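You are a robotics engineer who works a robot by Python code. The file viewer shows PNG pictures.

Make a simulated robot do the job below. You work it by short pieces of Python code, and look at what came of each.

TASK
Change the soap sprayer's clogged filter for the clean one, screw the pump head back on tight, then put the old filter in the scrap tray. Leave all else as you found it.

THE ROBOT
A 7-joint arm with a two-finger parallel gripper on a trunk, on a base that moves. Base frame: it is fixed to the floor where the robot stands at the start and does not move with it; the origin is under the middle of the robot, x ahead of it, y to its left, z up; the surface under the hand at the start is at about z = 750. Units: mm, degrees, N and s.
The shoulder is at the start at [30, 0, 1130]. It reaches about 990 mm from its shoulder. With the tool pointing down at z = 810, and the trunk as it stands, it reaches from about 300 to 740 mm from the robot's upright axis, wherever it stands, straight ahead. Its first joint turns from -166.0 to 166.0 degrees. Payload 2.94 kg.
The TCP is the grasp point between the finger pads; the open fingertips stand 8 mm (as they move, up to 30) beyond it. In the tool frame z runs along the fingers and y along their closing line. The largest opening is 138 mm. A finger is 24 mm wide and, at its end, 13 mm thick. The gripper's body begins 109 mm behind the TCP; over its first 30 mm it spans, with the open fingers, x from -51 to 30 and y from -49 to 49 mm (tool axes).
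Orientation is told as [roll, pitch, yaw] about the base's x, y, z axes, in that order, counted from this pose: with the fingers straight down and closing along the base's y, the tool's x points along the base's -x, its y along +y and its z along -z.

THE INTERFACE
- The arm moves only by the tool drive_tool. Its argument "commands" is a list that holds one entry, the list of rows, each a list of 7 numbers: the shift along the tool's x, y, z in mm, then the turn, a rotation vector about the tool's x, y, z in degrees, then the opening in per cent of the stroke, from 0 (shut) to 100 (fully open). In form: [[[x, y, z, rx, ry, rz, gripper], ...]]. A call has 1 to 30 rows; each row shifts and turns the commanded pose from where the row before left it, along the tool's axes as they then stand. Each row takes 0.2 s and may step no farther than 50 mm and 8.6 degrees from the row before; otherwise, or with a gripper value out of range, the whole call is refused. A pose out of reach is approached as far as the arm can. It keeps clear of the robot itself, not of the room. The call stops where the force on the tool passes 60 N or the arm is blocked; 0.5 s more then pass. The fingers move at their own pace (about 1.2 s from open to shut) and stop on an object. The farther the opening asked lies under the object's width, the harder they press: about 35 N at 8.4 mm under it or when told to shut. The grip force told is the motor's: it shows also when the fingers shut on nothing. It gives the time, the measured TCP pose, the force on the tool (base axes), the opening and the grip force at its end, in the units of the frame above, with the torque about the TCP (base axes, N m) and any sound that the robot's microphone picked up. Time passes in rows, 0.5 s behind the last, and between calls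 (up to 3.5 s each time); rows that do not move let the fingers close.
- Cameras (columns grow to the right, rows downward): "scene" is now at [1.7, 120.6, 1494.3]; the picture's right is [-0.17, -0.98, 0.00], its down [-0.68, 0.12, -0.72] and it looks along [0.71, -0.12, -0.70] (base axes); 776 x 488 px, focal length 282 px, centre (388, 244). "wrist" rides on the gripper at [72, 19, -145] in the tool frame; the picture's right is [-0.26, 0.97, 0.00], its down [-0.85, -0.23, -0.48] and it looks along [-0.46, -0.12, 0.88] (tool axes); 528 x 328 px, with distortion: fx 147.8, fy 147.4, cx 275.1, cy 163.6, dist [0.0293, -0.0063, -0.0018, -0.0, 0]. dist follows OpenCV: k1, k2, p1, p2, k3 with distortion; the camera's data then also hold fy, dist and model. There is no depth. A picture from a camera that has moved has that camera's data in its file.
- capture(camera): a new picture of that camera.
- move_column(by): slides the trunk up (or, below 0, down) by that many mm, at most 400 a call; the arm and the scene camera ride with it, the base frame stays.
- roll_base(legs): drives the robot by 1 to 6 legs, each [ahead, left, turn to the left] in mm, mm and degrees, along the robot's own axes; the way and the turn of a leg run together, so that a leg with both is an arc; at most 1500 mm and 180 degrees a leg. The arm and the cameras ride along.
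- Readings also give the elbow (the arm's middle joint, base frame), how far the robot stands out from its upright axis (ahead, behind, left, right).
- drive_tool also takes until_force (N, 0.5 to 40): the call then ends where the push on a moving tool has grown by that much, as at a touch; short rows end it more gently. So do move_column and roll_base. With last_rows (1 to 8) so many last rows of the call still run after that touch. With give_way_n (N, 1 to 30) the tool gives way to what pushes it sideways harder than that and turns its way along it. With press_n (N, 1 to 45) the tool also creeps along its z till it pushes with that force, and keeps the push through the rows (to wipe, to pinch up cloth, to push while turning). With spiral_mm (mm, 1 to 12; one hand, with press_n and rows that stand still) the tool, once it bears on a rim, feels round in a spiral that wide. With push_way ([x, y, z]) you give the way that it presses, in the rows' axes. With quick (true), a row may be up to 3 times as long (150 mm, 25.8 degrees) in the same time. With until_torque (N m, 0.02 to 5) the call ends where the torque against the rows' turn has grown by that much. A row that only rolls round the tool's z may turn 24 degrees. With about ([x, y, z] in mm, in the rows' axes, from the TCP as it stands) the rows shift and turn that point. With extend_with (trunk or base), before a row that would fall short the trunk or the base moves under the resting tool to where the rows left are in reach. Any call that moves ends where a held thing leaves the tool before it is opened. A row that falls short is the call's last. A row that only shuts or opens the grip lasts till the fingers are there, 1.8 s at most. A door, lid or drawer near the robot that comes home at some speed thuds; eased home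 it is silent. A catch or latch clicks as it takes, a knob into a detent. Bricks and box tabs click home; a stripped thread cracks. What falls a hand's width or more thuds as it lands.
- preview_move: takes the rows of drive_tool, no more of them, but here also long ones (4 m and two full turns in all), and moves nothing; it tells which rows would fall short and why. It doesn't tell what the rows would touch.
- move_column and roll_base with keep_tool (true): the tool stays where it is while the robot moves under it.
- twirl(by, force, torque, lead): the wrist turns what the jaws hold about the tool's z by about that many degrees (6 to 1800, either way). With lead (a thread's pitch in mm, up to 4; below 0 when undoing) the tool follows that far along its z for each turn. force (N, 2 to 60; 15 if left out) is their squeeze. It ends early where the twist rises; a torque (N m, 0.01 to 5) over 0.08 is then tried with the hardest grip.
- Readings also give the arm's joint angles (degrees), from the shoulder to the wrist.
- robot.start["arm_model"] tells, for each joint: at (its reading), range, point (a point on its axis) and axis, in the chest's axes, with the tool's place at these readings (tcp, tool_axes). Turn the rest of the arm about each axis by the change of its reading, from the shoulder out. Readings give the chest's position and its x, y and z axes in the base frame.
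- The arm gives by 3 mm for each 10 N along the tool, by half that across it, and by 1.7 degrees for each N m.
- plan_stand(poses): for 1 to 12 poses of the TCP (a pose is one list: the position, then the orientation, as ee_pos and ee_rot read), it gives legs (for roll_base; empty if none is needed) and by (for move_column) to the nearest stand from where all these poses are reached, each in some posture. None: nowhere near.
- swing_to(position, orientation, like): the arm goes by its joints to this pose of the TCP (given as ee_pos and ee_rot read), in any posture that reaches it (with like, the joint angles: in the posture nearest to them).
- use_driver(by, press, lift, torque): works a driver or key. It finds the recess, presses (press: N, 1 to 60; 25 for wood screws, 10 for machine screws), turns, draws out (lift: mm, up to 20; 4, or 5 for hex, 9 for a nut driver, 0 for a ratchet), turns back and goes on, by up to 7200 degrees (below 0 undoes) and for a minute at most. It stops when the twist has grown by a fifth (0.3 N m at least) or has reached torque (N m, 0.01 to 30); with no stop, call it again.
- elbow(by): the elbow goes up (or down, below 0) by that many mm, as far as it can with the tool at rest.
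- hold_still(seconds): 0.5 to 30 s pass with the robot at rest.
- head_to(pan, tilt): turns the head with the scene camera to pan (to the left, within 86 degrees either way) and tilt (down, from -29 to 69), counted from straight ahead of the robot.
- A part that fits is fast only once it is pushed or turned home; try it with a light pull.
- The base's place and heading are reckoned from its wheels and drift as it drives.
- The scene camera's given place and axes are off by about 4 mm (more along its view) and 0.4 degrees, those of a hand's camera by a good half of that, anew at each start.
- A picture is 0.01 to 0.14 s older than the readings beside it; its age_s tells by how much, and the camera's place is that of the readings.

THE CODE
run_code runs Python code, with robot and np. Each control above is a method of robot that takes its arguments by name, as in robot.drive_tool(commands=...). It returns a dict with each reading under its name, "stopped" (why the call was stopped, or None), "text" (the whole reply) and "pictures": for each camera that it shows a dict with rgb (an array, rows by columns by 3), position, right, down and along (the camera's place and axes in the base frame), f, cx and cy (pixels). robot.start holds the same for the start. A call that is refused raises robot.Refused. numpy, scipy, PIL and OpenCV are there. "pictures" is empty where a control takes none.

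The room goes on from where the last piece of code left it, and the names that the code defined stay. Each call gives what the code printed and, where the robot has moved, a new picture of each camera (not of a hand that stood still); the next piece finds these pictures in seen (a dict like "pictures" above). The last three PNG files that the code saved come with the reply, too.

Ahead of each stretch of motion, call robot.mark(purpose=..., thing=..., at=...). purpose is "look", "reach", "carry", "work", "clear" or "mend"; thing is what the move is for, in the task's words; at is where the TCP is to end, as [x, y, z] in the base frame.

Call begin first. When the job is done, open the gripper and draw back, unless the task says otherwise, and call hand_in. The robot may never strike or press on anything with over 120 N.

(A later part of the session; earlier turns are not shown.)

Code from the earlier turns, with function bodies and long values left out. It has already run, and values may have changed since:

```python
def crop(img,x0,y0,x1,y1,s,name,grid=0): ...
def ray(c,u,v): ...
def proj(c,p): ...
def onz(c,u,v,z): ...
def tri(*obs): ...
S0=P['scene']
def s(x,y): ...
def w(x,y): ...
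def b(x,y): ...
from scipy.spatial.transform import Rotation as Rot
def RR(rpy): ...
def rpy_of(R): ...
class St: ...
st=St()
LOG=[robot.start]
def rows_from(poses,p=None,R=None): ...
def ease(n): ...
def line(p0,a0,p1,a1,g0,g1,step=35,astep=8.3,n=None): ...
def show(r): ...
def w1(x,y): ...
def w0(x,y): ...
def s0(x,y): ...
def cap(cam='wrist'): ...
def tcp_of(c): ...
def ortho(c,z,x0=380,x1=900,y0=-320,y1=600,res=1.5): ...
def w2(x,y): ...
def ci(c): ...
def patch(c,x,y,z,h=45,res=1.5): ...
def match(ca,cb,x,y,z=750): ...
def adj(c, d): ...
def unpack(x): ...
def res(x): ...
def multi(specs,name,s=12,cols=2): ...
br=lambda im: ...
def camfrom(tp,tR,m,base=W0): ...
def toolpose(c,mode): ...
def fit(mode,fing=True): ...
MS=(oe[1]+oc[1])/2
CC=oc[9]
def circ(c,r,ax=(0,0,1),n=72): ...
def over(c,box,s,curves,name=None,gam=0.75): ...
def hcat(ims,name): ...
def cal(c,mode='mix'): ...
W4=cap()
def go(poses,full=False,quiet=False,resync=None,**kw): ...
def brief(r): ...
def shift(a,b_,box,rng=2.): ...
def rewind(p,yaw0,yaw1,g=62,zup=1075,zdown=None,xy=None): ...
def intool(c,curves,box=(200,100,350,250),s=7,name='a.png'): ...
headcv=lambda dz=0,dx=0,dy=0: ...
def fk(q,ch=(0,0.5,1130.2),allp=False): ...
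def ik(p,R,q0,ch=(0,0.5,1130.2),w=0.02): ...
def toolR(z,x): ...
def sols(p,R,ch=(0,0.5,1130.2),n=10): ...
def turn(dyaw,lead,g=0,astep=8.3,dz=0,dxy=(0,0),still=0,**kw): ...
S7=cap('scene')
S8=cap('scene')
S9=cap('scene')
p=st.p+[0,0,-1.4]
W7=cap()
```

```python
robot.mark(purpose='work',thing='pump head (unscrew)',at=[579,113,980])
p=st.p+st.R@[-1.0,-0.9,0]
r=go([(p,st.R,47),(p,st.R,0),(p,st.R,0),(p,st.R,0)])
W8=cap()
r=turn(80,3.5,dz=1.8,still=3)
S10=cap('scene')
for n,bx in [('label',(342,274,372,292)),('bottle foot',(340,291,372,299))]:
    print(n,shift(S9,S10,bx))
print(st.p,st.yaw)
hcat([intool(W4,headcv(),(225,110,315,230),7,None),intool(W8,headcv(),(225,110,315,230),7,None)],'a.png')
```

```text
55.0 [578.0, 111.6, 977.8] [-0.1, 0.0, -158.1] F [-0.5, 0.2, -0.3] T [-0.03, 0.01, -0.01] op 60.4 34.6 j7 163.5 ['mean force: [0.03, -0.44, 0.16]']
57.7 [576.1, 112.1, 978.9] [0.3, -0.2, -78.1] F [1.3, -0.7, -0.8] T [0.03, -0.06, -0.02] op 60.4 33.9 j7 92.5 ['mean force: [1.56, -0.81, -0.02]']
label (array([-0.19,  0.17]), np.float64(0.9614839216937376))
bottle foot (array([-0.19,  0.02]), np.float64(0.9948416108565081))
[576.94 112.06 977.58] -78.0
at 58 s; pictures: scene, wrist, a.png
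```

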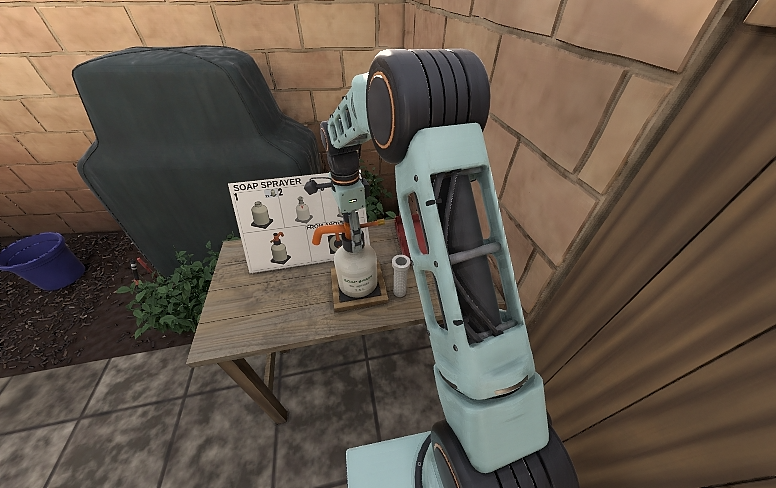

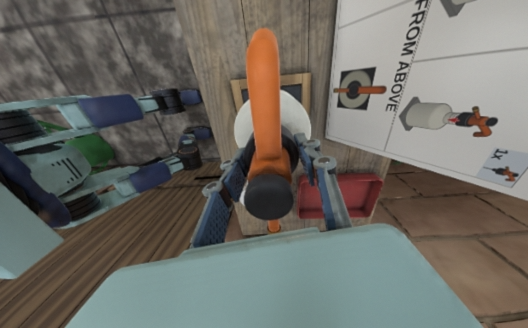

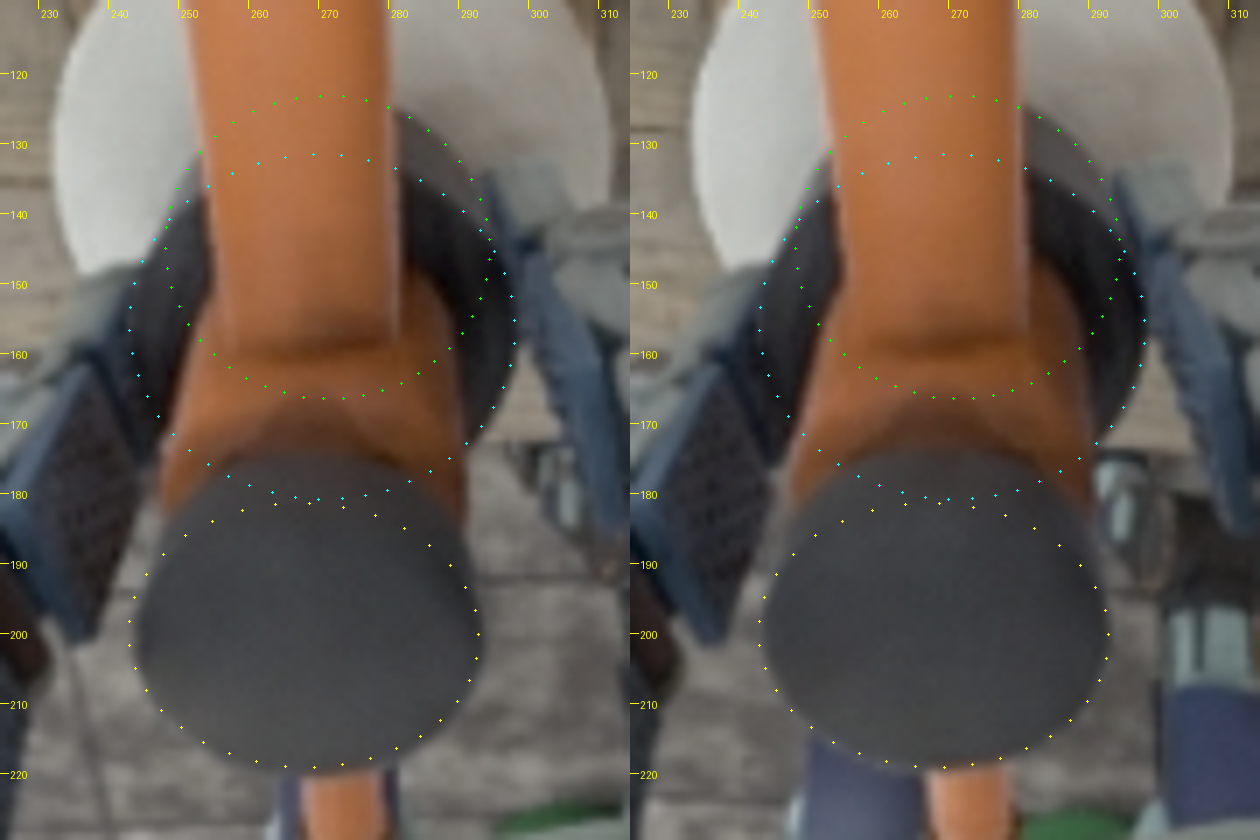

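```python
p=st.p+[0.8,-0.3,3.5]
r=go([(p,st.R,0)]*4)
S11=cap('scene')
for n,bx in [('label',(342,274,372,292)),('bottle foot',(340,291,372,299)),('hook',(308,222,326,247))]:
    print(n,shift(S10,S11,bx))
```

```text
58.6 [577.6, 113.3, 982.1] [0.1, -0.1, -78.0] F [0.1, -0.1, -7.1] T [-0.04, -0.02, -0.03] op 60.4 34.4 j7 92.5 ['mean force: [-0.13, 0.19, -5.53]']
label (array([-0.04, -0.77]), np.float64(0.9422154912842297))
bottle foot (array([ 0.08, -0.5 ]), np.float64(0.984008076131692))
hook (array([-0.12, -0.32]), np.float64(0.9359279055650044))
at 59 s; pictures: scene, wrist
```

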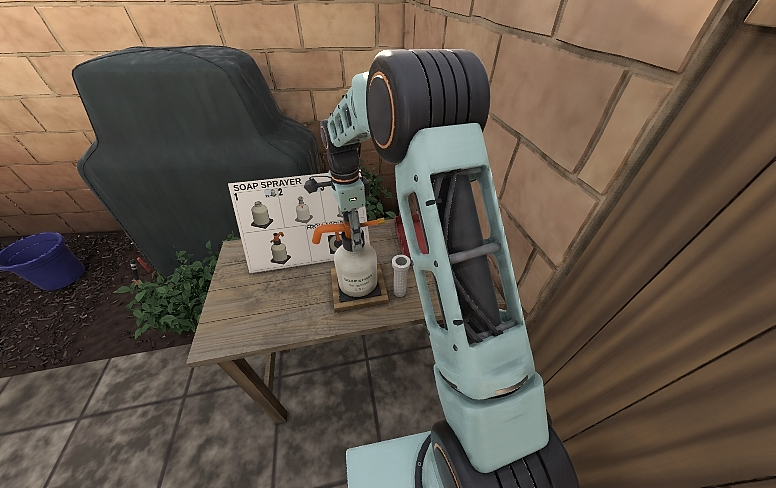

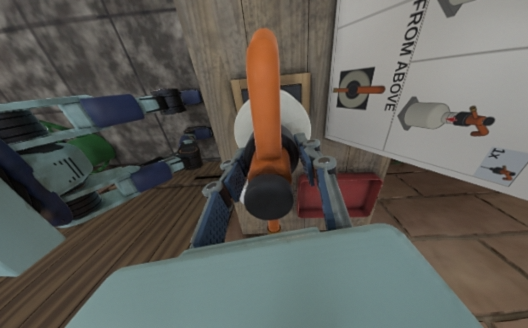

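```python
r=turn(16,0,dz=-1.8)
r=turn(82,1.5,still=3)
r=turn(82,0,dxy=(0.3,-0.8),still=3)
S12=cap('scene')
for n,bx in [('label',(342,274,372,292)),('bottle foot',(340,291,372,299))]:
    print(n,shift(S10,S12,bx))
print('nozzle',shift(S7,S12,(314,225,330,233)),'hook',shift(S7,S12,(372,217,393,238)))
print(st.p,st.yaw)
```

```text
59.4 [578.8, 112.2, 981.8] [0.0, 0.0, -62.0] F [-0.5, -0.5, -5.2] T [0.0, 0.04, -0.04] op 60.4 33.9 j7 78.0 []
62.0 [577.8, 112.0, 983.1] [-0.1, 0.0, 19.7] F [-0.3, 0.2, -2.5] T [-0.01, -0.02, 0.04] op 60.4 34.4 j7 4.8 ['mean force: [0.3, -0.15, -1.08]']
64.7 [578.5, 111.5, 981.8] [-0.1, -0.3, 101.8] F [-0.6, -0.7, -2.3] T [-0.03, -0.02, -0.03] op 60.4 34.1 j7 -68.9 ['mean force: [0.28, 0.18, -1.14]']
label (array([0.08, 0.05]), np.float64(0.9755986955220501))
bottle foot (array([0.1 , 0.11]), np.float64(0.9884609532938142))
nozzle (array([ 0.42, -1.01]), np.float64(0.7885745124503168)) hook (array([ 0.76, -0.91]), np.float64(0.8566353488232492))
[578.04 110.96 979.62] 102.0
at 65 s; pictures: scene, wrist
```

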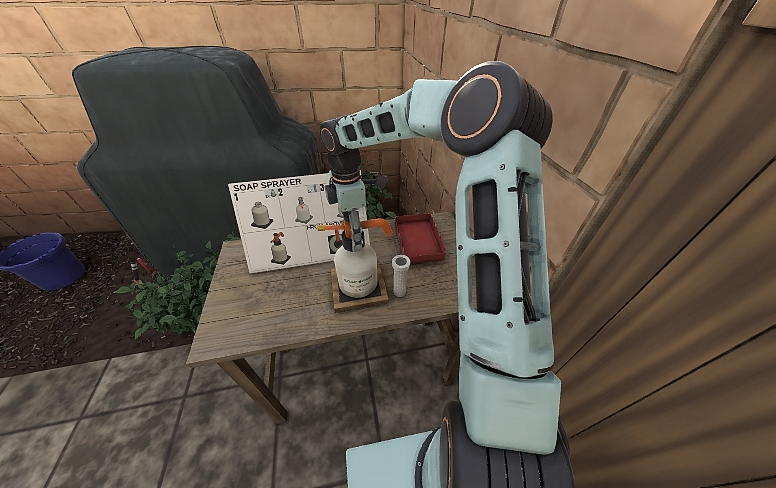

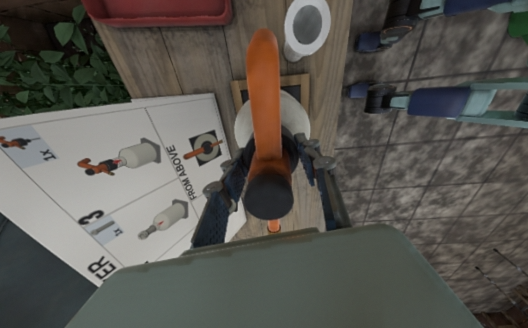

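```python
p=st.p+[0,0,3.5]
r=go([(p,st.R,0)]*4)
S13=cap('scene')
for n,bx in [('label',(342,274,372,292)),('bottle foot',(340,291,372,299)),('hook',(372,217,393,238))]:
    print(n,shift(S12,S13,bx))
crop(S13['rgb'],305,195,415,310,9,'b.png',10)
cs=adj(S13,MS)
def onx(c,u,v,x):
    o,d=ray(c,u,v); return o+d*(x-o[0])/d[0]
print(cs['position'],S0['position'],S13['position'])
```

```text
65.6 [578.7, 111.6, 985.0] [-0.2, -0.3, 101.9] F [-0.6, -0.1, -2.0] T [0.01, 0.01, -0.02] op 60.4 34.7 j7 -69.0 ['mean force: [-0.04, -0.02, -1.83]']
label (array([0.01, 0.  ]), np.float64(0.9995102070057504))
bottle foot (array([0., 0.]), np.float64(0.9996728914959983))
hook (array([ 0.26, -0.54]), np.float64(0.9015488465555347))
[   0.54  117.76 1494.23] [   1.7  120.6 1494.3] [   1.9  120.7 1495.1]
at 66 s; pictures: scene, wrist, b.png
```

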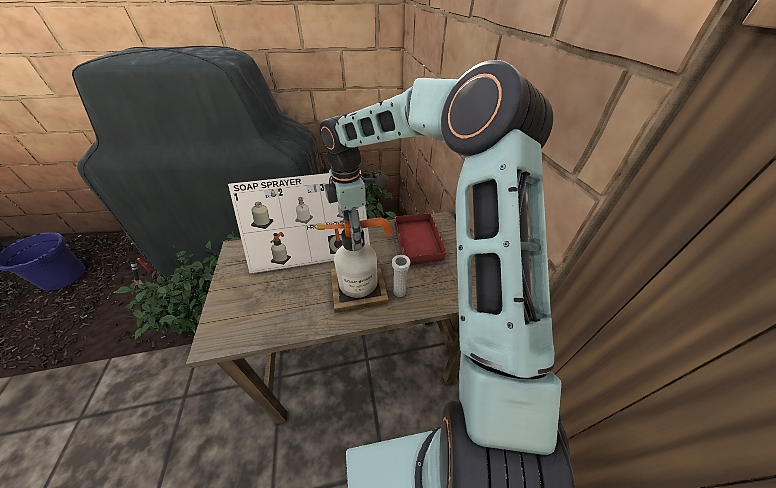

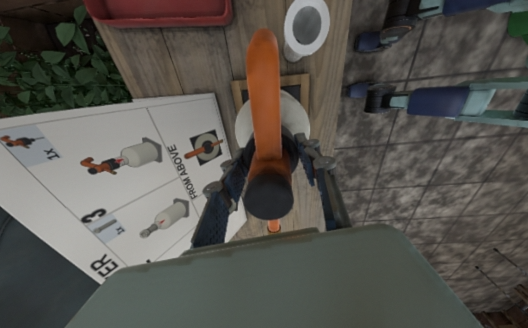

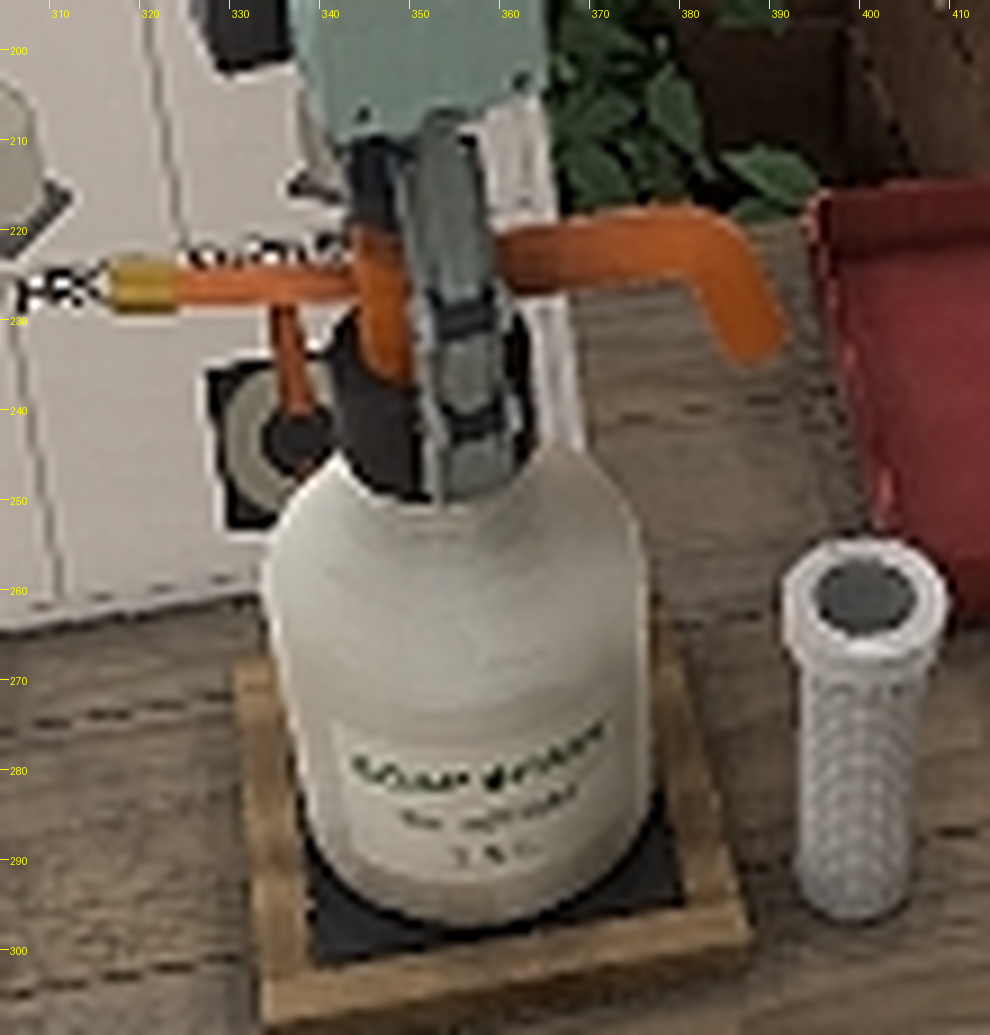

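```python
def sc(c):
    k=dict(CC[3]); k['rgb']=c['rgb']; return k
cs=sc(S13)
f=lambda x,y:(305+x/9-0.5,195+y/9-0.5)
for n,p in [('hook end',f(757,345)),('hook inner low',f(727,355)),('hook outer',f(788,330)),('hook bend',f(700,245)),('handle root',f(500,260)),('nozzle tip',f(110,287)),('nozzle root',f(350,283))]:
    q=onx(cs,*p,579); print(n,q.round(1),'r',round(q[1]-111.5,1))
print(st.last['joint angles'])
Rs=toolR([1,0,0],[0,0,-1]); print(rpy_of(Rs))
def slerp(Ra,Rb,t): return Ra@Rot.from_rotvec(Rot.from_matrix(Ra.T@Rb).as_rotvec()*t).as_matrix()
def path(keys,step=35,astep=8.0,smooth=2):
    # keys: list of (p,R,g); densely sampled, corners rounded, then cut into rows
    Pn=[];Rn=[];Gn=[]
    for (p0,Ra,g0),(p1,Rb,g1) in zip(keys[:-1],keys[1:]):
        p0=np.array(p0,float);p1=np.array(p1,float)
        L=max(np.linalg.norm(p1-p0)/step,np.degrees(Rot.from_matrix(Ra.T@Rb).magnitude())/astep,0.2); n=int(np.ceil(L*10))
        for i in range(n): t=i/n; Pn.append(p0+(p1-p0)*t);Rn.append(slerp(Ra,Rb,t));Gn.append(g0+(g1-g0)*t)
    Pn.append(np.array(keys[-1][0],float));Rn.append(keys[-1][1]);Gn.append(keys[-1][2])
    q=Rot.from_matrix(np.array(Rn)).as_quat()
    for i in range(1,len(q)):
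        if q[i]@q[i-1]<0:q[i]*=-1
    D=np.c_[np.array(Pn),q,Gn]; k=int(smooth*5)
    if k:
        D=np.vstack([np.repeat(D[:1],2*k,0),D,np.repeat(D[-1:],2*k,0)])
        ker=np.ones(2*k+1)/(2*k+1); D=np.stack([np.convolve(D[:,j],ker,'valid') for j in range(8)],1)
    n=int(np.ceil((len(D)-1)/10)); out=[]
    for t in np.linspace(0,len(D)-1,n+1)[1:]:
        i=min(int(t),len(D)-2); d=D[i]+(D[i+1]-D[i])*(t-i)
        out.append((d[:3],Rot.from_quat(d[3:7]).as_matrix(),float(np.clip(d[7],0,100))))
    return out
def simjoints(ps,q0):
    q=np.array(q0,float);out=[]
    for p,R,g in ps:
        q,e=ik(p,R,q,w=0.02); out.append((q,e))
    return out
p0=st.p+[0,0,-5]
keys=[(p0,st.R,62),([578,111,1085],st.R,62),([520,111,1095],RR([0,-20,60]),62),([470,111,1030],RR([0,-65,10]),62),([480,111.5,960],Rs,62),([500,111.5,958.5],Rs,62)]
ps=path(keys); print(len(ps))
for (p,R,g),(q,e) in zip(ps,simjoints(ps,st.last['joint angles'])): print(p.round(0),R[:,2].round(2),q.round(0),round(e,1))
print(robot.preview_move(commands=[rows_from(ps)])['text'])
```

```text
hook end [579.   12.2 966.2] r -99.3
hook inner low [579.   21.7 963.6] r -89.8
hook outer [579.    2.5 970.9] r -109.0
hook bend [ 579.    29.5 1008.9] r -82.0
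handle root [ 579.   89. 1012.] r -22.5
nozzle tip [ 579.   200.7 1018.6] r 89.2
nozzle root [ 579.   133.2 1009.8] r 21.7
[17.1, 43.4, 44.5, 84.2, -31.7, 65.4, -69.0]
solution.py:74: UserWarning: Gimbal lock detected. Setting third angle to zero since it is not possible to uniquely determine all angles.
[  0. -90.   0.]
24
[578. 111. 987.] [ 0. -0. -1.] [ 17.  43.  44.  84. -32.  66. -69.] 0.0
[ 578.  111. 1010.] [ 0. -0. -1.] [ 17.  42.  45.  82. -31.  69. -70.] 0.0
[ 578.  111. 1044.] [ 0. -0. -1.] [ 18.  40.  47.  80. -29.  73. -71.] 0.0
[ 576.  111. 1072.] [ 0.    0.01 -1.  ] [ 18.  38.  47.  78. -28.  76. -71.] 0.0
[ 570.  111. 1085.] [ 0.01  0.05 -1.  ] [ 20.  36.  48.  79. -25.  75. -69.] 0.0
[ 561.  111. 1088.] [ 0.03  0.1  -0.99] [ 23.  33.  49.  83. -20.  71. -64.] 0.0
[ 551.  111. 1090.] [ 0.05  0.15 -0.99] [ 27.  30.  49.  88. -16.  67. -60.] 0.0
[ 542.  111. 1091.] [ 0.08  0.2  -0.98] [ 30.  27.  50.  92. -11.  62. -56.] 0.0
[ 532.  111. 1093.] [ 0.12  0.25 -0.96] [ 34.  24.  50.  97.  -6.  58. -53.] 0.0
[ 523.  111. 1093.] [ 0.17  0.29 -0.94] [ 38.  20.  51. 102.  -1.  52. -52.] 0.0
[ 516.  111. 1089.] [ 0.25  0.32 -0.91] [ 43.  15.  53. 109.   6.  44. -52.] 0.0
[ 510.  111. 1082.] [ 0.35  0.34 -0.87] [ 48.  11.  56. 117.  16.  35. -57.] 0.0
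[ 504.  111. 1074.] [ 0.45  0.35 -0.82] [ 55.   7.  61. 125.  30.  26. -66.] 0.0
[ 498.  111. 1067.] [ 0.54  0.34 -0.77] [ 61.   3.  65. 132.  55.  19. -85.] 0.0
[ 492.  111. 1059.] [ 0.63  0.33 -0.7 ] [  61.   -0.   65.  139.   95.   16. -119.] 0.0
[ 486.  111. 1051.] [ 0.71  0.3  -0.64] [  60.   -0.   66.  145.  138.   19. -156.] 0.1
[ 481.  111. 1044.] [ 0.79  0.26 -0.56] [  90.  -16.   94.  147.  139.   32. -142.] 14.5
[ 475.  111. 1036.] [ 0.85  0.21 -0.49] [  89.  -32.   94.  147.  143.   40. -128.] 36.5
[ 472.  111. 1024.] [ 0.9   0.16 -0.4 ] [  87.  -57.   95.  147.  152.   48. -108.] 53.8
[ 473.  111. 1007.] [ 0.95  0.11 -0.29] [ 81. -84.  98. 147. 164.  49. -86.] 59.3
[476. 111. 987.] [ 0.98  0.06 -0.17] [ 76. -84.  98. 147. 164.  41. -83.] 75.6
[483. 111. 969.] [ 1.    0.02 -0.06] [ 74. -84.  99. 147. 164.  36. -81.] 100.0
[493. 111. 960.] [ 1.    0.   -0.01] [ 75. -84.  99. 147. 164.  36. -81.] 113.7
[500. 112. 958.] [1. 0. 0.] [ 76. -84.  98. 147. 164.  38. -81.] 114.9
would fall short: row 17, 18, 19, 20, 21, 22, 23 (row 17: joint 4 at its end (1 is at the shoulder); short by 6.0 mm and 4.0 degrees; another posture of the arm reaches the last pose; with extend_with the robot looks for a place from which the rows are in reach)
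at 66 s; pictures: scene, wrist
```

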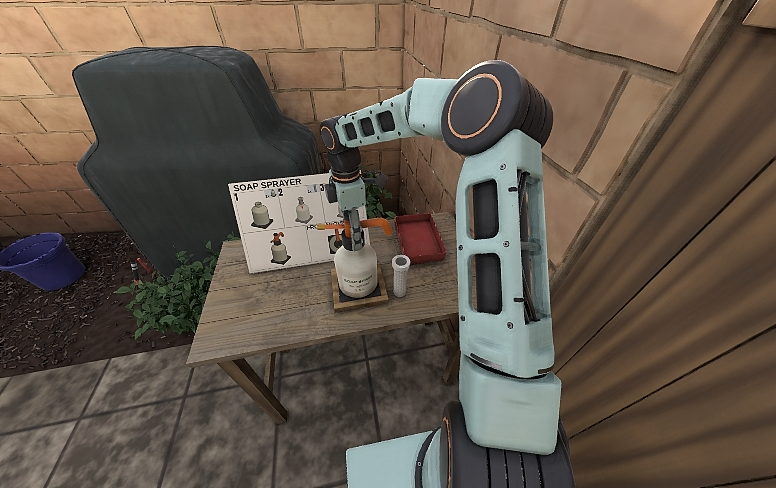

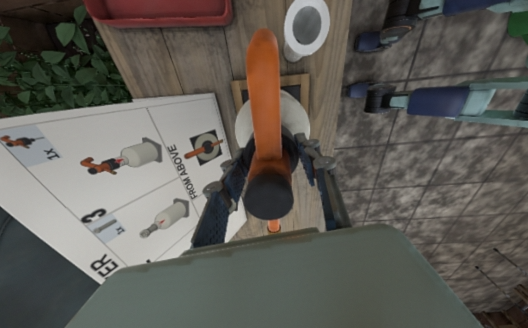

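```python
import warnings; warnings.filterwarnings('ignore')
def side(az,tilt=90): return RR([0,0,180+az]) if tilt==0 else Rot.from_euler('z',180+az,degrees=True).as_matrix()@RR([0,tilt,0])
def uz(az): return np.array([np.cos(np.radians(az)),np.sin(np.radians(az)),0])
for az in (-30,-45):
    print('az',az, side(az).round(2).tolist())
    Rh=RR([0,0,102+az]); C=np.array([578.5,111.3,958.5]); u=uz(az)
    p0=st.p+[0,0,-5]
    keys=[(st.p,st.R,0),(p0,Rh,62),([578,111,1090],Rh,62),(C-u*35+[0,0,135],slerp(Rh,side(az),0.4),62),(C-u*75+[0,0,70],slerp(Rh,side(az),0.75),62),(C-u*70,side(az),62),(C-u*13,side(az),62),(C-u*13+[0,0,165],side(az),62),([540,370,900],side(az,0),62),([540,370,792],side(az,0),62)]
    ps=path(keys); print(len(ps))
    J=simjoints(ps,st.last['joint angles'])
    for i in range(0,len(ps),3): print(i,ps[i][0].round(0),ps[i][1][:,2].round(2),J[i][0].round(0),fk(J[i][0],allp=True)[2][3].round(0),round(J[i][1],1))
    kp=[(k[0],k[1],k[2]) for k in keys[1:]]
    print(robot.preview_move(commands=[rows_from(kp)])['text'])
```

```text
az -30 [[0.0, -0.5, 0.87], [-0.0, -0.87, -0.5], [1.0, 0.0, -0.0]]
45
0 [578. 111. 983.] [ 0. -0. -1.] [ 17.  43.  44.  84. -32.  65. -67.] [ 291.  -53. 1375.] 0.0
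3 [578. 111. 980.] [ 0. -0. -1.] [ 14.  42.  39.  84. -28.  64. -48.] [ 288.  -42. 1380.] 0.0
6 [ 578.  111. 1051.] [ 0. -0. -1.] [ 14.  37.  40.  79. -24.  72. -44.] [ 268.  -36. 1400.] 0.0
9 [ 568.  117. 1091.] [ 0.09 -0.19 -0.98] [  8.  32.  39.  80. -33.  76. -44.] [ 246.   -7. 1420.] 0.0
12 [ 553.  126. 1093.] [ 0.28 -0.45 -0.85] [ -2.  29.  36.  91. -50.  76. -39.] [ 226.   29. 1433.] 0.0
15 [ 534.  137. 1067.] [ 0.48 -0.61 -0.63] [-13.  30.  33. 104. -70.  78. -29.] [ 225.   65. 1428.] 0.0
18 [ 516.  148. 1027.] [ 0.68 -0.64 -0.35] [-24.  38.  28. 115. -88.  87. -17.] [ 248.  115. 1395.] 0.0
21 [518. 146. 973.] [ 0.84 -0.54 -0.07] [ -32.   53.   18.  120. -105.   98.   -9.] [ 284.  174. 1321.] 0.0
24 [566. 119. 980.] [ 0.87 -0.5  -0.  ] [ -30.   54.   12.  119. -115.   95.  -11.] [ 296.  160. 1317.] 0.0
27 [ 567.  118. 1079.] [ 0.87 -0.5  -0.  ] [ -28.   38.   13.  123. -113.   90.  -21.] [ 244.  125. 1394.] 0.0
30 [ 563.  155. 1091.] [ 0.84 -0.49 -0.23] [ -27.   30.   19.  119. -101.   78.  -34.] [ 210.  104. 1426.] 0.0
33 [ 556.  220. 1033.] [ 0.7 -0.4 -0.6] [-22.  32.  28. 107. -82.  66. -51.] [ 225.   98. 1419.] 0.0
36 [549. 286. 974.] [ 0.43 -0.25 -0.87] [-16.  41.  37.  92. -63.  62. -70.] [ 273.   91. 1382.] 0.0
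39 [542. 352. 916.] [ 0.1  -0.06 -0.99] [-12.  57.  45.  73. -48.  66. -87.] [ 333.   91. 1306.] 0.0
42 [540. 370. 826.] [ 0. -0. -1.] [-13.  68.  45.  67. -48.  62. -90.] [ 359.  104. 1239.] 0.0
every row is in reach
az -45 [[0.0, -0.71, 0.71], [-0.0, -0.71, -0.71], [1.0, 0.0, -0.0]]
47
0 [578. 111. 983.] [ 0. -0. -1.] [ 17.  43.  44.  84. -32.  65. -67.] [ 291.  -53. 1375.] 0.0
3 [578. 111. 981.] [ 0. -0. -1.] [ 14.  42.  39.  84. -28.  64. -48.] [ 288.  -42. 1380.] 0.0
6 [578. 111. 991.] [ 0. -0. -1.] [ 12.  40.  35.  84. -24.  64. -30.] [ 282.  -31. 1388.] 0.0
9 [ 577.  112. 1079.] [ 0.   -0.03 -1.  ] [ 11.  35.  37.  76. -22.  76. -31.] [ 260.  -23. 1409.] 0.0
12 [ 566.  124. 1092.] [ 0.07 -0.32 -0.94] [ -1.  34.  34.  77. -37.  83. -31.] [ 257.   22. 1411.] 0.0
15 [ 553.  137. 1089.] [ 0.2  -0.59 -0.78] [-12.  36.  31.  82. -53.  88. -30.] [ 254.   67. 1406.] 0.0
18 [ 537.  153. 1054.] [ 0.37 -0.76 -0.54] [-23.  41.  27.  91. -68.  91. -25.] [ 261.  115. 1384.] 0.0
21 [ 526.  163. 1009.] [ 0.56 -0.79 -0.25] [-32.  50.  21.  99. -82.  97. -21.] [ 273.  167. 1340.] 0.0
24 [539. 150. 961.] [ 0.7  -0.71 -0.01] [-36.  60.  13. 103. -95. 100. -18.] [ 290.  202. 1280.] 0.0
27 [ 569.  120. 1012.] [ 0.71 -0.71 -0.  ] [-33.  53.  11. 106. -98.  96. -22.] [ 284.  173. 1321.] 0.0
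30 [ 569.  123. 1106.] [ 0.71 -0.71 -0.02] [-32.  40.  13. 109. -96.  94. -33.] [ 243.  142. 1386.] 0.0
33 [ 562.  179. 1071.] [ 0.66 -0.66 -0.36] [-29.  38.  21. 101. -83.  85. -43.] [ 238.  132. 1395.] 0.0
36 [ 555.  244. 1013.] [ 0.5 -0.5 -0.7] [-24.  41.  30.  91. -69.  76. -54.] [ 261.  121. 1381.] 0.0
39 [547. 309. 955.] [ 0.27 -0.27 -0.93] [-17.  49.  38.  79. -55.  70. -65.] [ 302.  107. 1344.] 0.0
42 [540. 366. 891.] [ 0.02 -0.02 -1.  ] [-13.  62.  46.  68. -45.  67. -75.] [ 345.   98. 1278.] 0.0
45 [540. 370. 801.] [ 0. -0. -1.] [-14.  71.  43.  66. -48.  60. -75.] [ 361.  109. 1227.] 0.0
every row is in reach
at 66 s; pictures: scene, wrist
```

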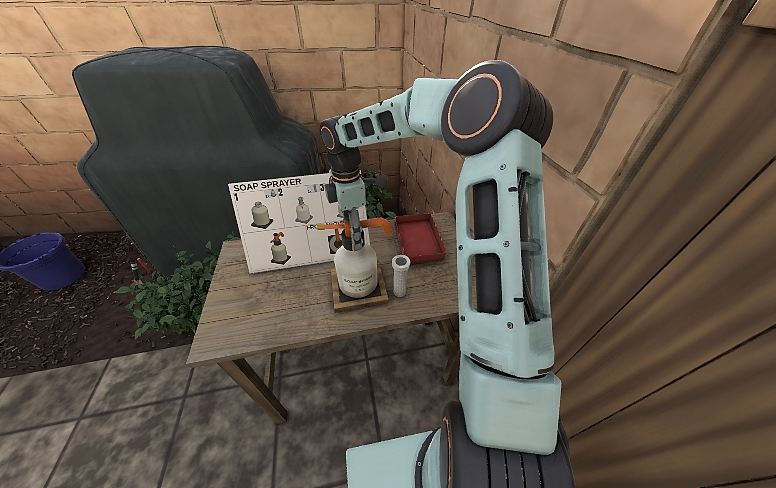

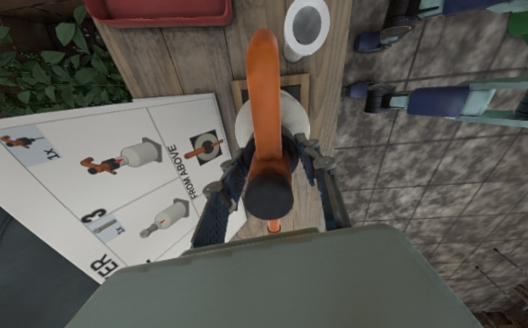

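```python
robot.mark(purpose='work',thing='pump head (rest it loose on the neck for a side grip)',at=[578,111,979])
r=turn(-30,0,dxy=(0,0.3))
p=st.p+[0,0,-4.6]
r=go([((p+st.p)/2,st.R,0)]+[(p,st.R,0)]*4)
print(st.p)
```

```text
66.9 [577.9, 111.8, 985.4] [-0.1, 0.0, 71.7] F [-0.2, -0.7, -1.2] T [0.03, -0.02, 0.0] op 60.4 34.1 j7 -41.6 []
68.0 [578.6, 112.5, 979.9] [-0.1, 0.0, 71.8] F [0.1, 0.2, -3.6] T [0.0, -0.06, -0.04] op 60.4 34.1 j7 -41.5 ['mean force: [-0.41, -0.18, -2.78]']
[578.04 111.26 978.52]
at 68 s; pictures: scene, wrist
```

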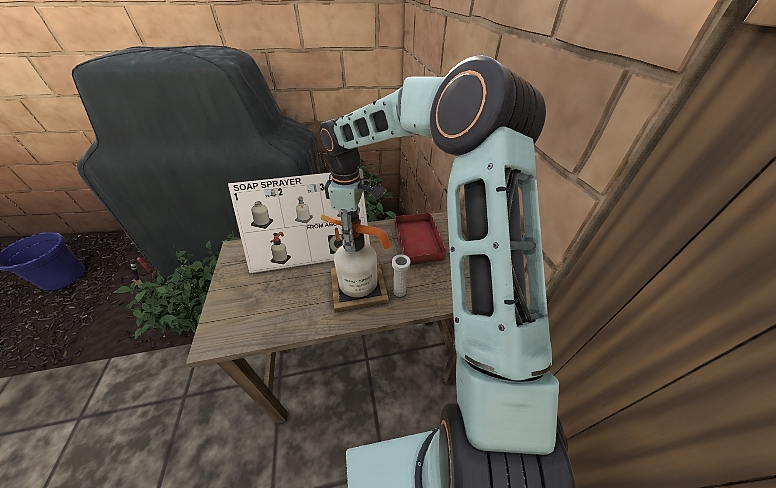

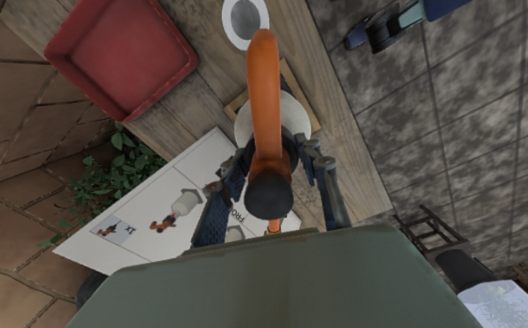

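```python
r=robot.hold_still(seconds=1.5); st.last=r; brief(r)
W9=cap(); S14=cap('scene')
print(shift(S13,S14,(342,274,372,292)))
for r_ in LOG[-12:]: print(r_['time_s'],r_['ft_force'],r_.get('mean force'))
```

```text
69.5 [578.6, 112.5, 979.9] [-0.1, 0.0, 71.8] F [-0.5, -0.6, -3.6] T [0.0, 0.0, 0.01] op 60.4 33.9 j7 -41.5 ['mean force: [-0.79, 0.04, -3.71]']
(array([-0.02, -0.4 ]), np.float64(0.8952061199148786))
43.0 [0.0, -1.9, -7.7] [-0.1, -1.33, -6.85]
46.3 [0.1, -0.4, -5.3] [0.03, 0.95, -5.05]
53.7 [-0.8, 0.0, -0.8] None
55.0 [-0.5, 0.2, -0.3] [0.03, -0.44, 0.16]
57.7 [1.3, -0.7, -0.8] [1.56, -0.81, -0.02]
58.6 [0.1, -0.1, -7.1] [-0.13, 0.19, -5.53]
59.4 [-0.5, -0.5, -5.2] None
62.0 [-0.3, 0.2, -2.5] [0.3, -0.15, -1.08]
64.7 [-0.6, -0.7, -2.3] [0.28, 0.18, -1.14]
65.6 [-0.6, -0.1, -2.0] [-0.04, -0.02, -1.83]
66.9 [-0.2, -0.7, -1.2] None
68.0 [0.1, 0.2, -3.6] [-0.41, -0.18, -2.78]
at 70 s; pictures: scene, wrist
```

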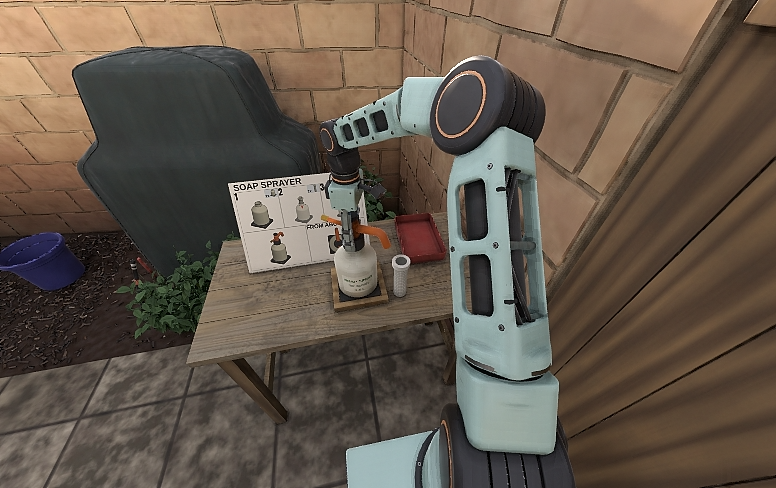

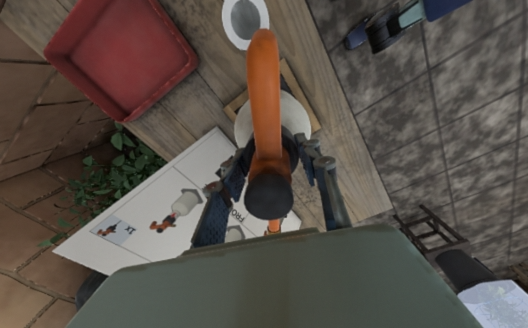

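```python
print(shift(S13,S14,(340,291,372,299)))
p=st.p+[0,0,2.5]
r=go([(p,st.R,0)]*5)
S15=cap('scene')
for n,bx in [('label',(342,274,372,292)),('bottle foot',(340,291,372,299))]:
    print(n,shift(S13,S15,bx))
print('hook',shift(S14,S15,(372,225,393,250)))
```

```text
(array([-0.05, -0.29]), np.float64(0.9862529819632413))
70.6 [578.4, 112.1, 982.9] [-0.1, -0.1, 71.8] F [-0.1, -0.3, -2.1] T [0.01, -0.01, 0.02] op 60.4 34.7 j7 -41.6 ['mean force: [-0.13, 0.11, -2.3]']
label (array([-0.16, -0.28]), np.float64(0.9448463297554781))
bottle foot (array([-0.13, -0.21]), np.float64(0.9885679837447732))
hook (array([ 0.18, -0.22]), np.float64(0.8647175014333948))
at 71 s; pictures: scene, wrist
```

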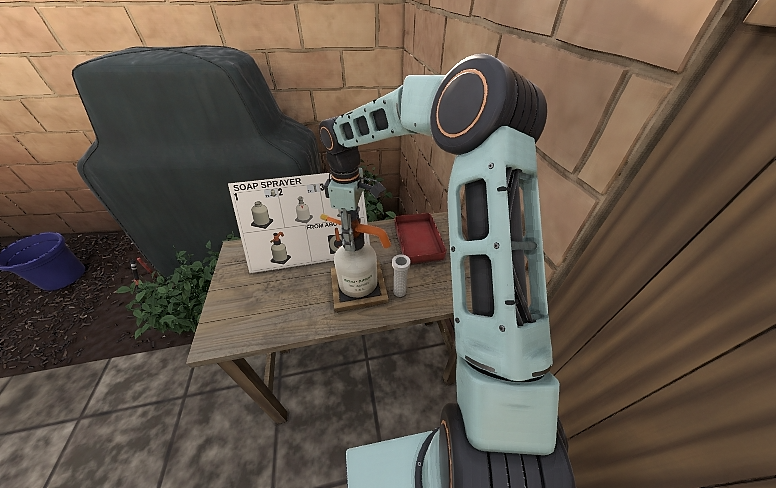

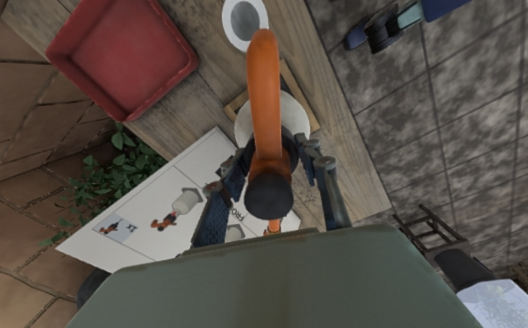

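```python
az=-30; u=uz(az); C=np.array([578.8,111.6,958.0]); Rsd=side(az)
p=st.p+[0,0,-3.6]
robot.mark(purpose='reach',thing='pump head (side grip to lay it down)',at=list(C-13*u))
r=go([(p,st.R,0),(p,st.R,0),(p,st.R,0)])
r=go([(p,st.R,52),(p,st.R,62)])
Rh=st.R
keys=[(p,Rh,62),([578,111,1095],Rh,62),(C-u*35+[0,0,137],slerp(Rh,Rsd,0.35),62),(C-u*80+[0,0,80],slerp(Rh,Rsd,0.72),62),(C-u*72,Rsd,62)]
ps=path(keys,step=40,astep=8.3)
# clearance of the fingers from the head along the way
def tipz(op): return float(np.interp(op,[0,40,60,80,99,118,138],[30,30,29,26.5,22.3,16.5,7.2]))
def fingerpts(p,R,op):
    t=tipz(op); L=[]
    for sy in(-1,1):
        for z,th,hw in [(t,13,12),(t-15,18,12),(t-33,28,17),(t-55,28,15),(t-80,30,19)]:
            for x in(-hw,0,hw):
                for y in (op/2,op/2+th): L.append([x,sy*y,z])
    for x in(-51,0,30):
        for y in(-49,0,49): L.append([x,y,-109])
    L.append([72,19,-125])
    return np.array(L)@R.T+p
def segd(P_,a,b_):
    a=np.array(a,float);d=np.array(b_,float)-a;t=np.clip((P_-a)@d/(d@d),0,1);return np.linalg.norm(P_-a-np.outer(t,d),axis=1)
def headcaps(cx,cy,dz,ang):
    h=uz(ang);o=np.array([cx,cy,dz]);Z=lambda z:np.array([0,0,z])
    return [(o+Z(945),o+Z(955),32),(o+Z(960),o+Z(1022),21),(o+Z(999),o+h*82+Z(996),12),(o+h*82+Z(996),o+h*99+Z(958),12),(o+Z(995),o-h*88+Z(1006),8),(np.array([cx,cy,780]),np.array([cx,cy,865]),64)]
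def clear(ps,caps):
    return [round(float(min((segd(fingerpts(p,R,g*1.38),a,b_)-r_).min() for a,b_,r_ in caps)),0) for p,R,g in ps]
print(len(ps),clear(ps,headcaps(578.8,111.6,9,240)))
print(robot.preview_move(commands=[rows_from(ps)])['text'])
```

```text
71.3 [578.5, 112.1, 979.1] [-0.2, -0.1, 71.8] F [-0.4, 0.6, -0.5] T [-0.01, -0.02, 0.0] op 60.4 34.4 j7 -41.5 ['mean force: [0.07, 0.26, -0.79]']
72.3 [578.5, 112.0, 979.1] [-0.2, -0.1, 71.8] F [0.6, 0.3, 0.4] T [0.01, 0.0, 0.02] op 85.2 0.0 j7 -41.5 ['mean force: [-0.08, 0.16, -0.11]']
19 [10.0, 18.0, 21.0, 29.0, 35.0, 34.0, 33.0, 34.0, 32.0, 27.0, 24.0, 23.0, 25.0, 28.0, 31.0, 33.0, 31.0, 31.0, 31.0]
every row is in reach
at 72 s; pictures: scene, wrist
```

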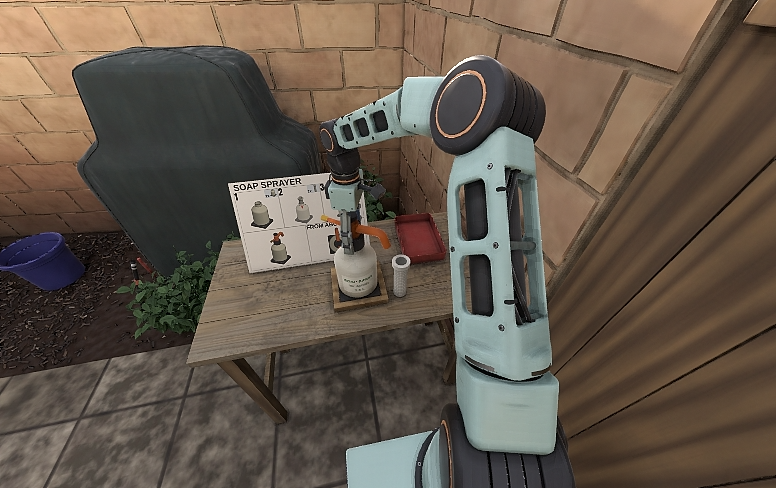

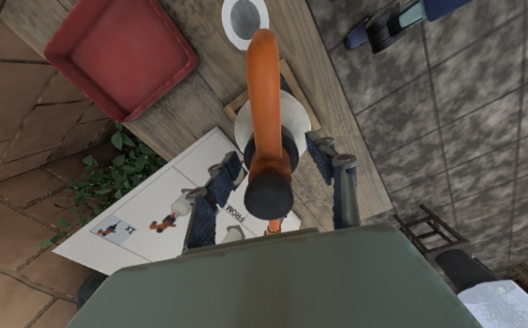

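```python
S16=cap('scene')
r=go(ps,full=True)
W10=cap(); c=cal(W10); print(c['tp'],st.p, Rot.from_matrix(st.R.T@c['tR']).as_rotvec(degrees=True))
def headmodel(cx,cy,dz,ang):
    h=uz(ang);o=np.array([cx,cy,dz]);Z=lambda z:np.array([0,0,z])
    ln=lambda a,b_:np.linspace(a,b_,15)
    return [circ(o+Z(1035),17.5,n=36),circ(o+Z(967),30.3,n=48),circ(o+Z(932),30.3,n=48),np.vstack([ln(o+Z(999),o+h*82+Z(996)),ln(o+h*82+Z(996),o+h*99+Z(954)),ln(o+Z(995),o-h*89+Z(1006))])]
over(c,(185,60,375,230),6,headmodel(578.8,111.6,9,240),'a.png')
```

```text
time_s: 76.6
ee_pos: [516.7, 147.5, 960.2]
ee_rot: [-102.6, 89.7, 47.1]
ft_force: [0.5, 0.3, 0.3]
wrist_torque: [-0.01, -0.01, 0.0]
opening: 85.2
grip_force: 0.0
joint angles: [-35.5, 56.8, 13.9, 119.6, -107.6, 99.9, -7.4]
elbow: [284.5, 190.5, 1295.8]
joints allow a turn about the tool's z of: [180.0, -160.0]
trunk travel left (down, up): [-350.0, 104.0]
robot x, y, heading: [1.5, 1.2, -0.1]
stands out: [567.0, 283.0, 336.0, 283.0]
chest position: [0.1, 0.2, 1131.5]
chest axes: [[1.0, 0.0, -0.0001], [0.0, 1.0, 0.0001], [0.0001, -0.0001, 1.0]]
head pan, tilt: [-10.0, 44.0]
[517.22 147.2  960.55] [516.45 147.6  958.  ] [-0.24  0.06  0.23]
at 77 s; pictures: scene, wrist, a.png
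```

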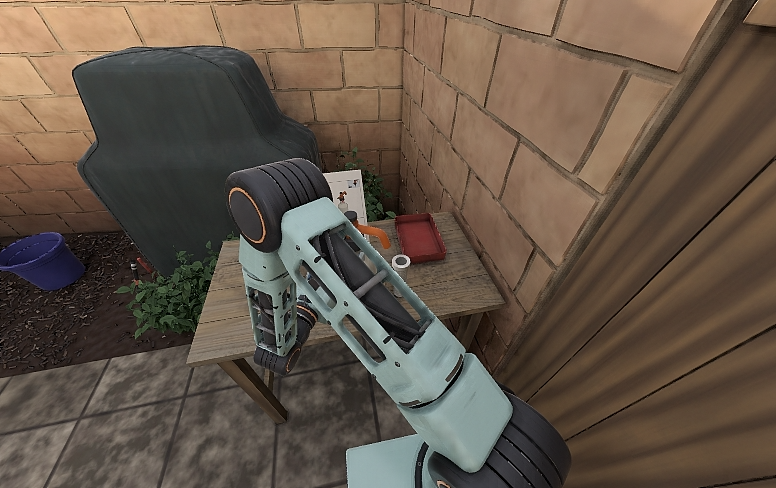

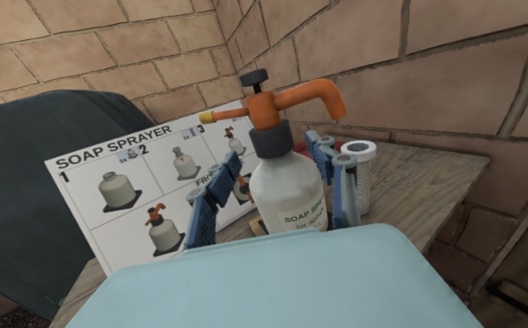

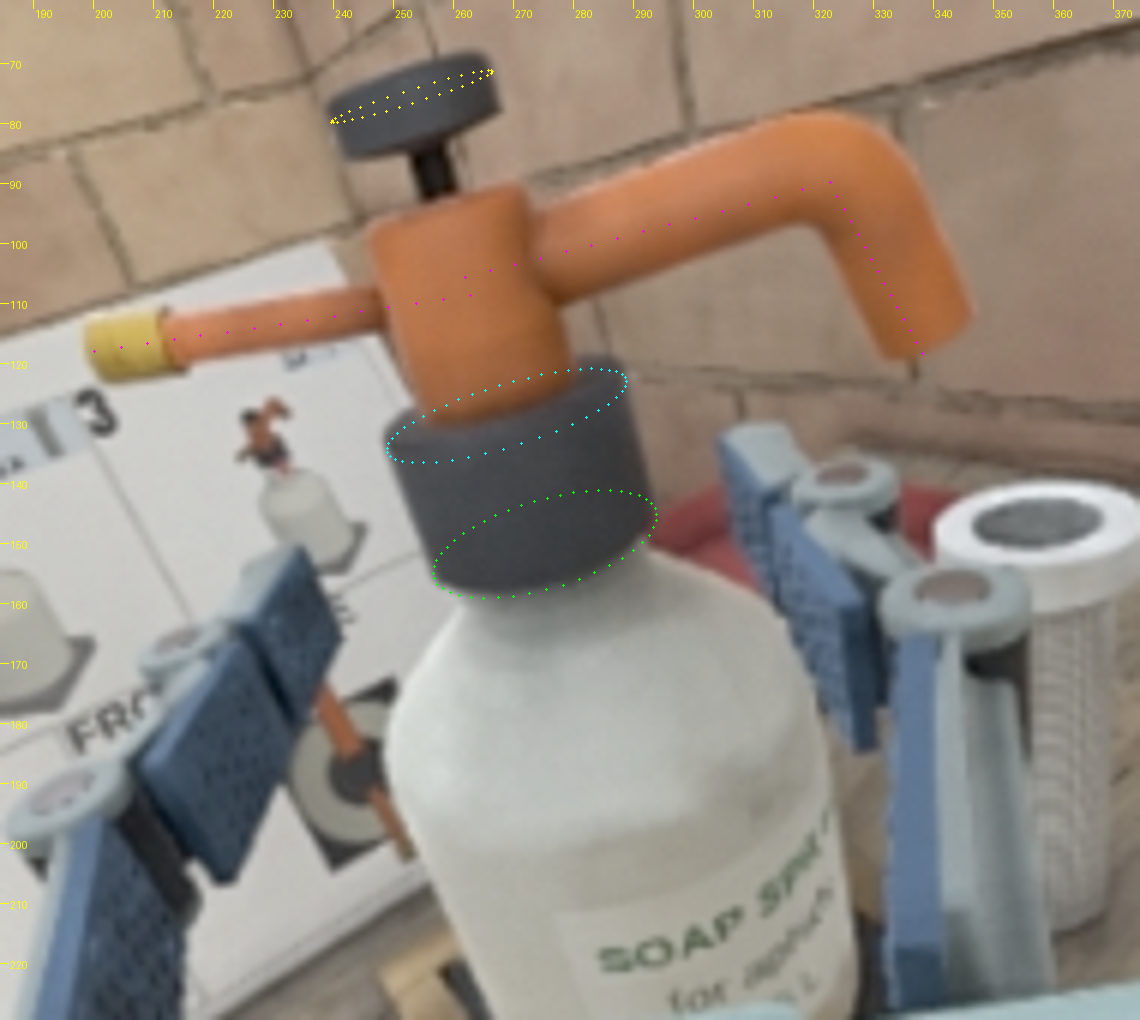

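```python
pg=st.p+u*59+st.R@[0,-0.8,0]
r=go(path([(st.p,st.R,62),(pg,st.R,56)],step=25,smooth=1.5))
W11=cap(); c=cal(W11); print(c['tp'],st.p)
# collar in the tool frame: axis along tool x
def sidecv(x=0,y=0,z=13): return [circ([x+18.7,y,z],30.3,(1,0,0),48),circ([x-18.7,y,z],30.3,(1,0,0),48),circ([x+87.7,y,z],17.5,(1,0,0),36)]
intool(W11,sidecv(),(170,40,380,230),6,'a.png')
```

```text
78.3 [569.0, 116.9, 959.0] [-152.1, 89.8, -2.3] F [0.7, 0.8, -0.6] T [0.03, 0.01, 0.01] op 77.1 0.1 j7 -9.6 []
[569.79 117.11 959.49] [567.94 118.79 958.  ]
at 78 s; pictures: scene, wrist, a.png
```

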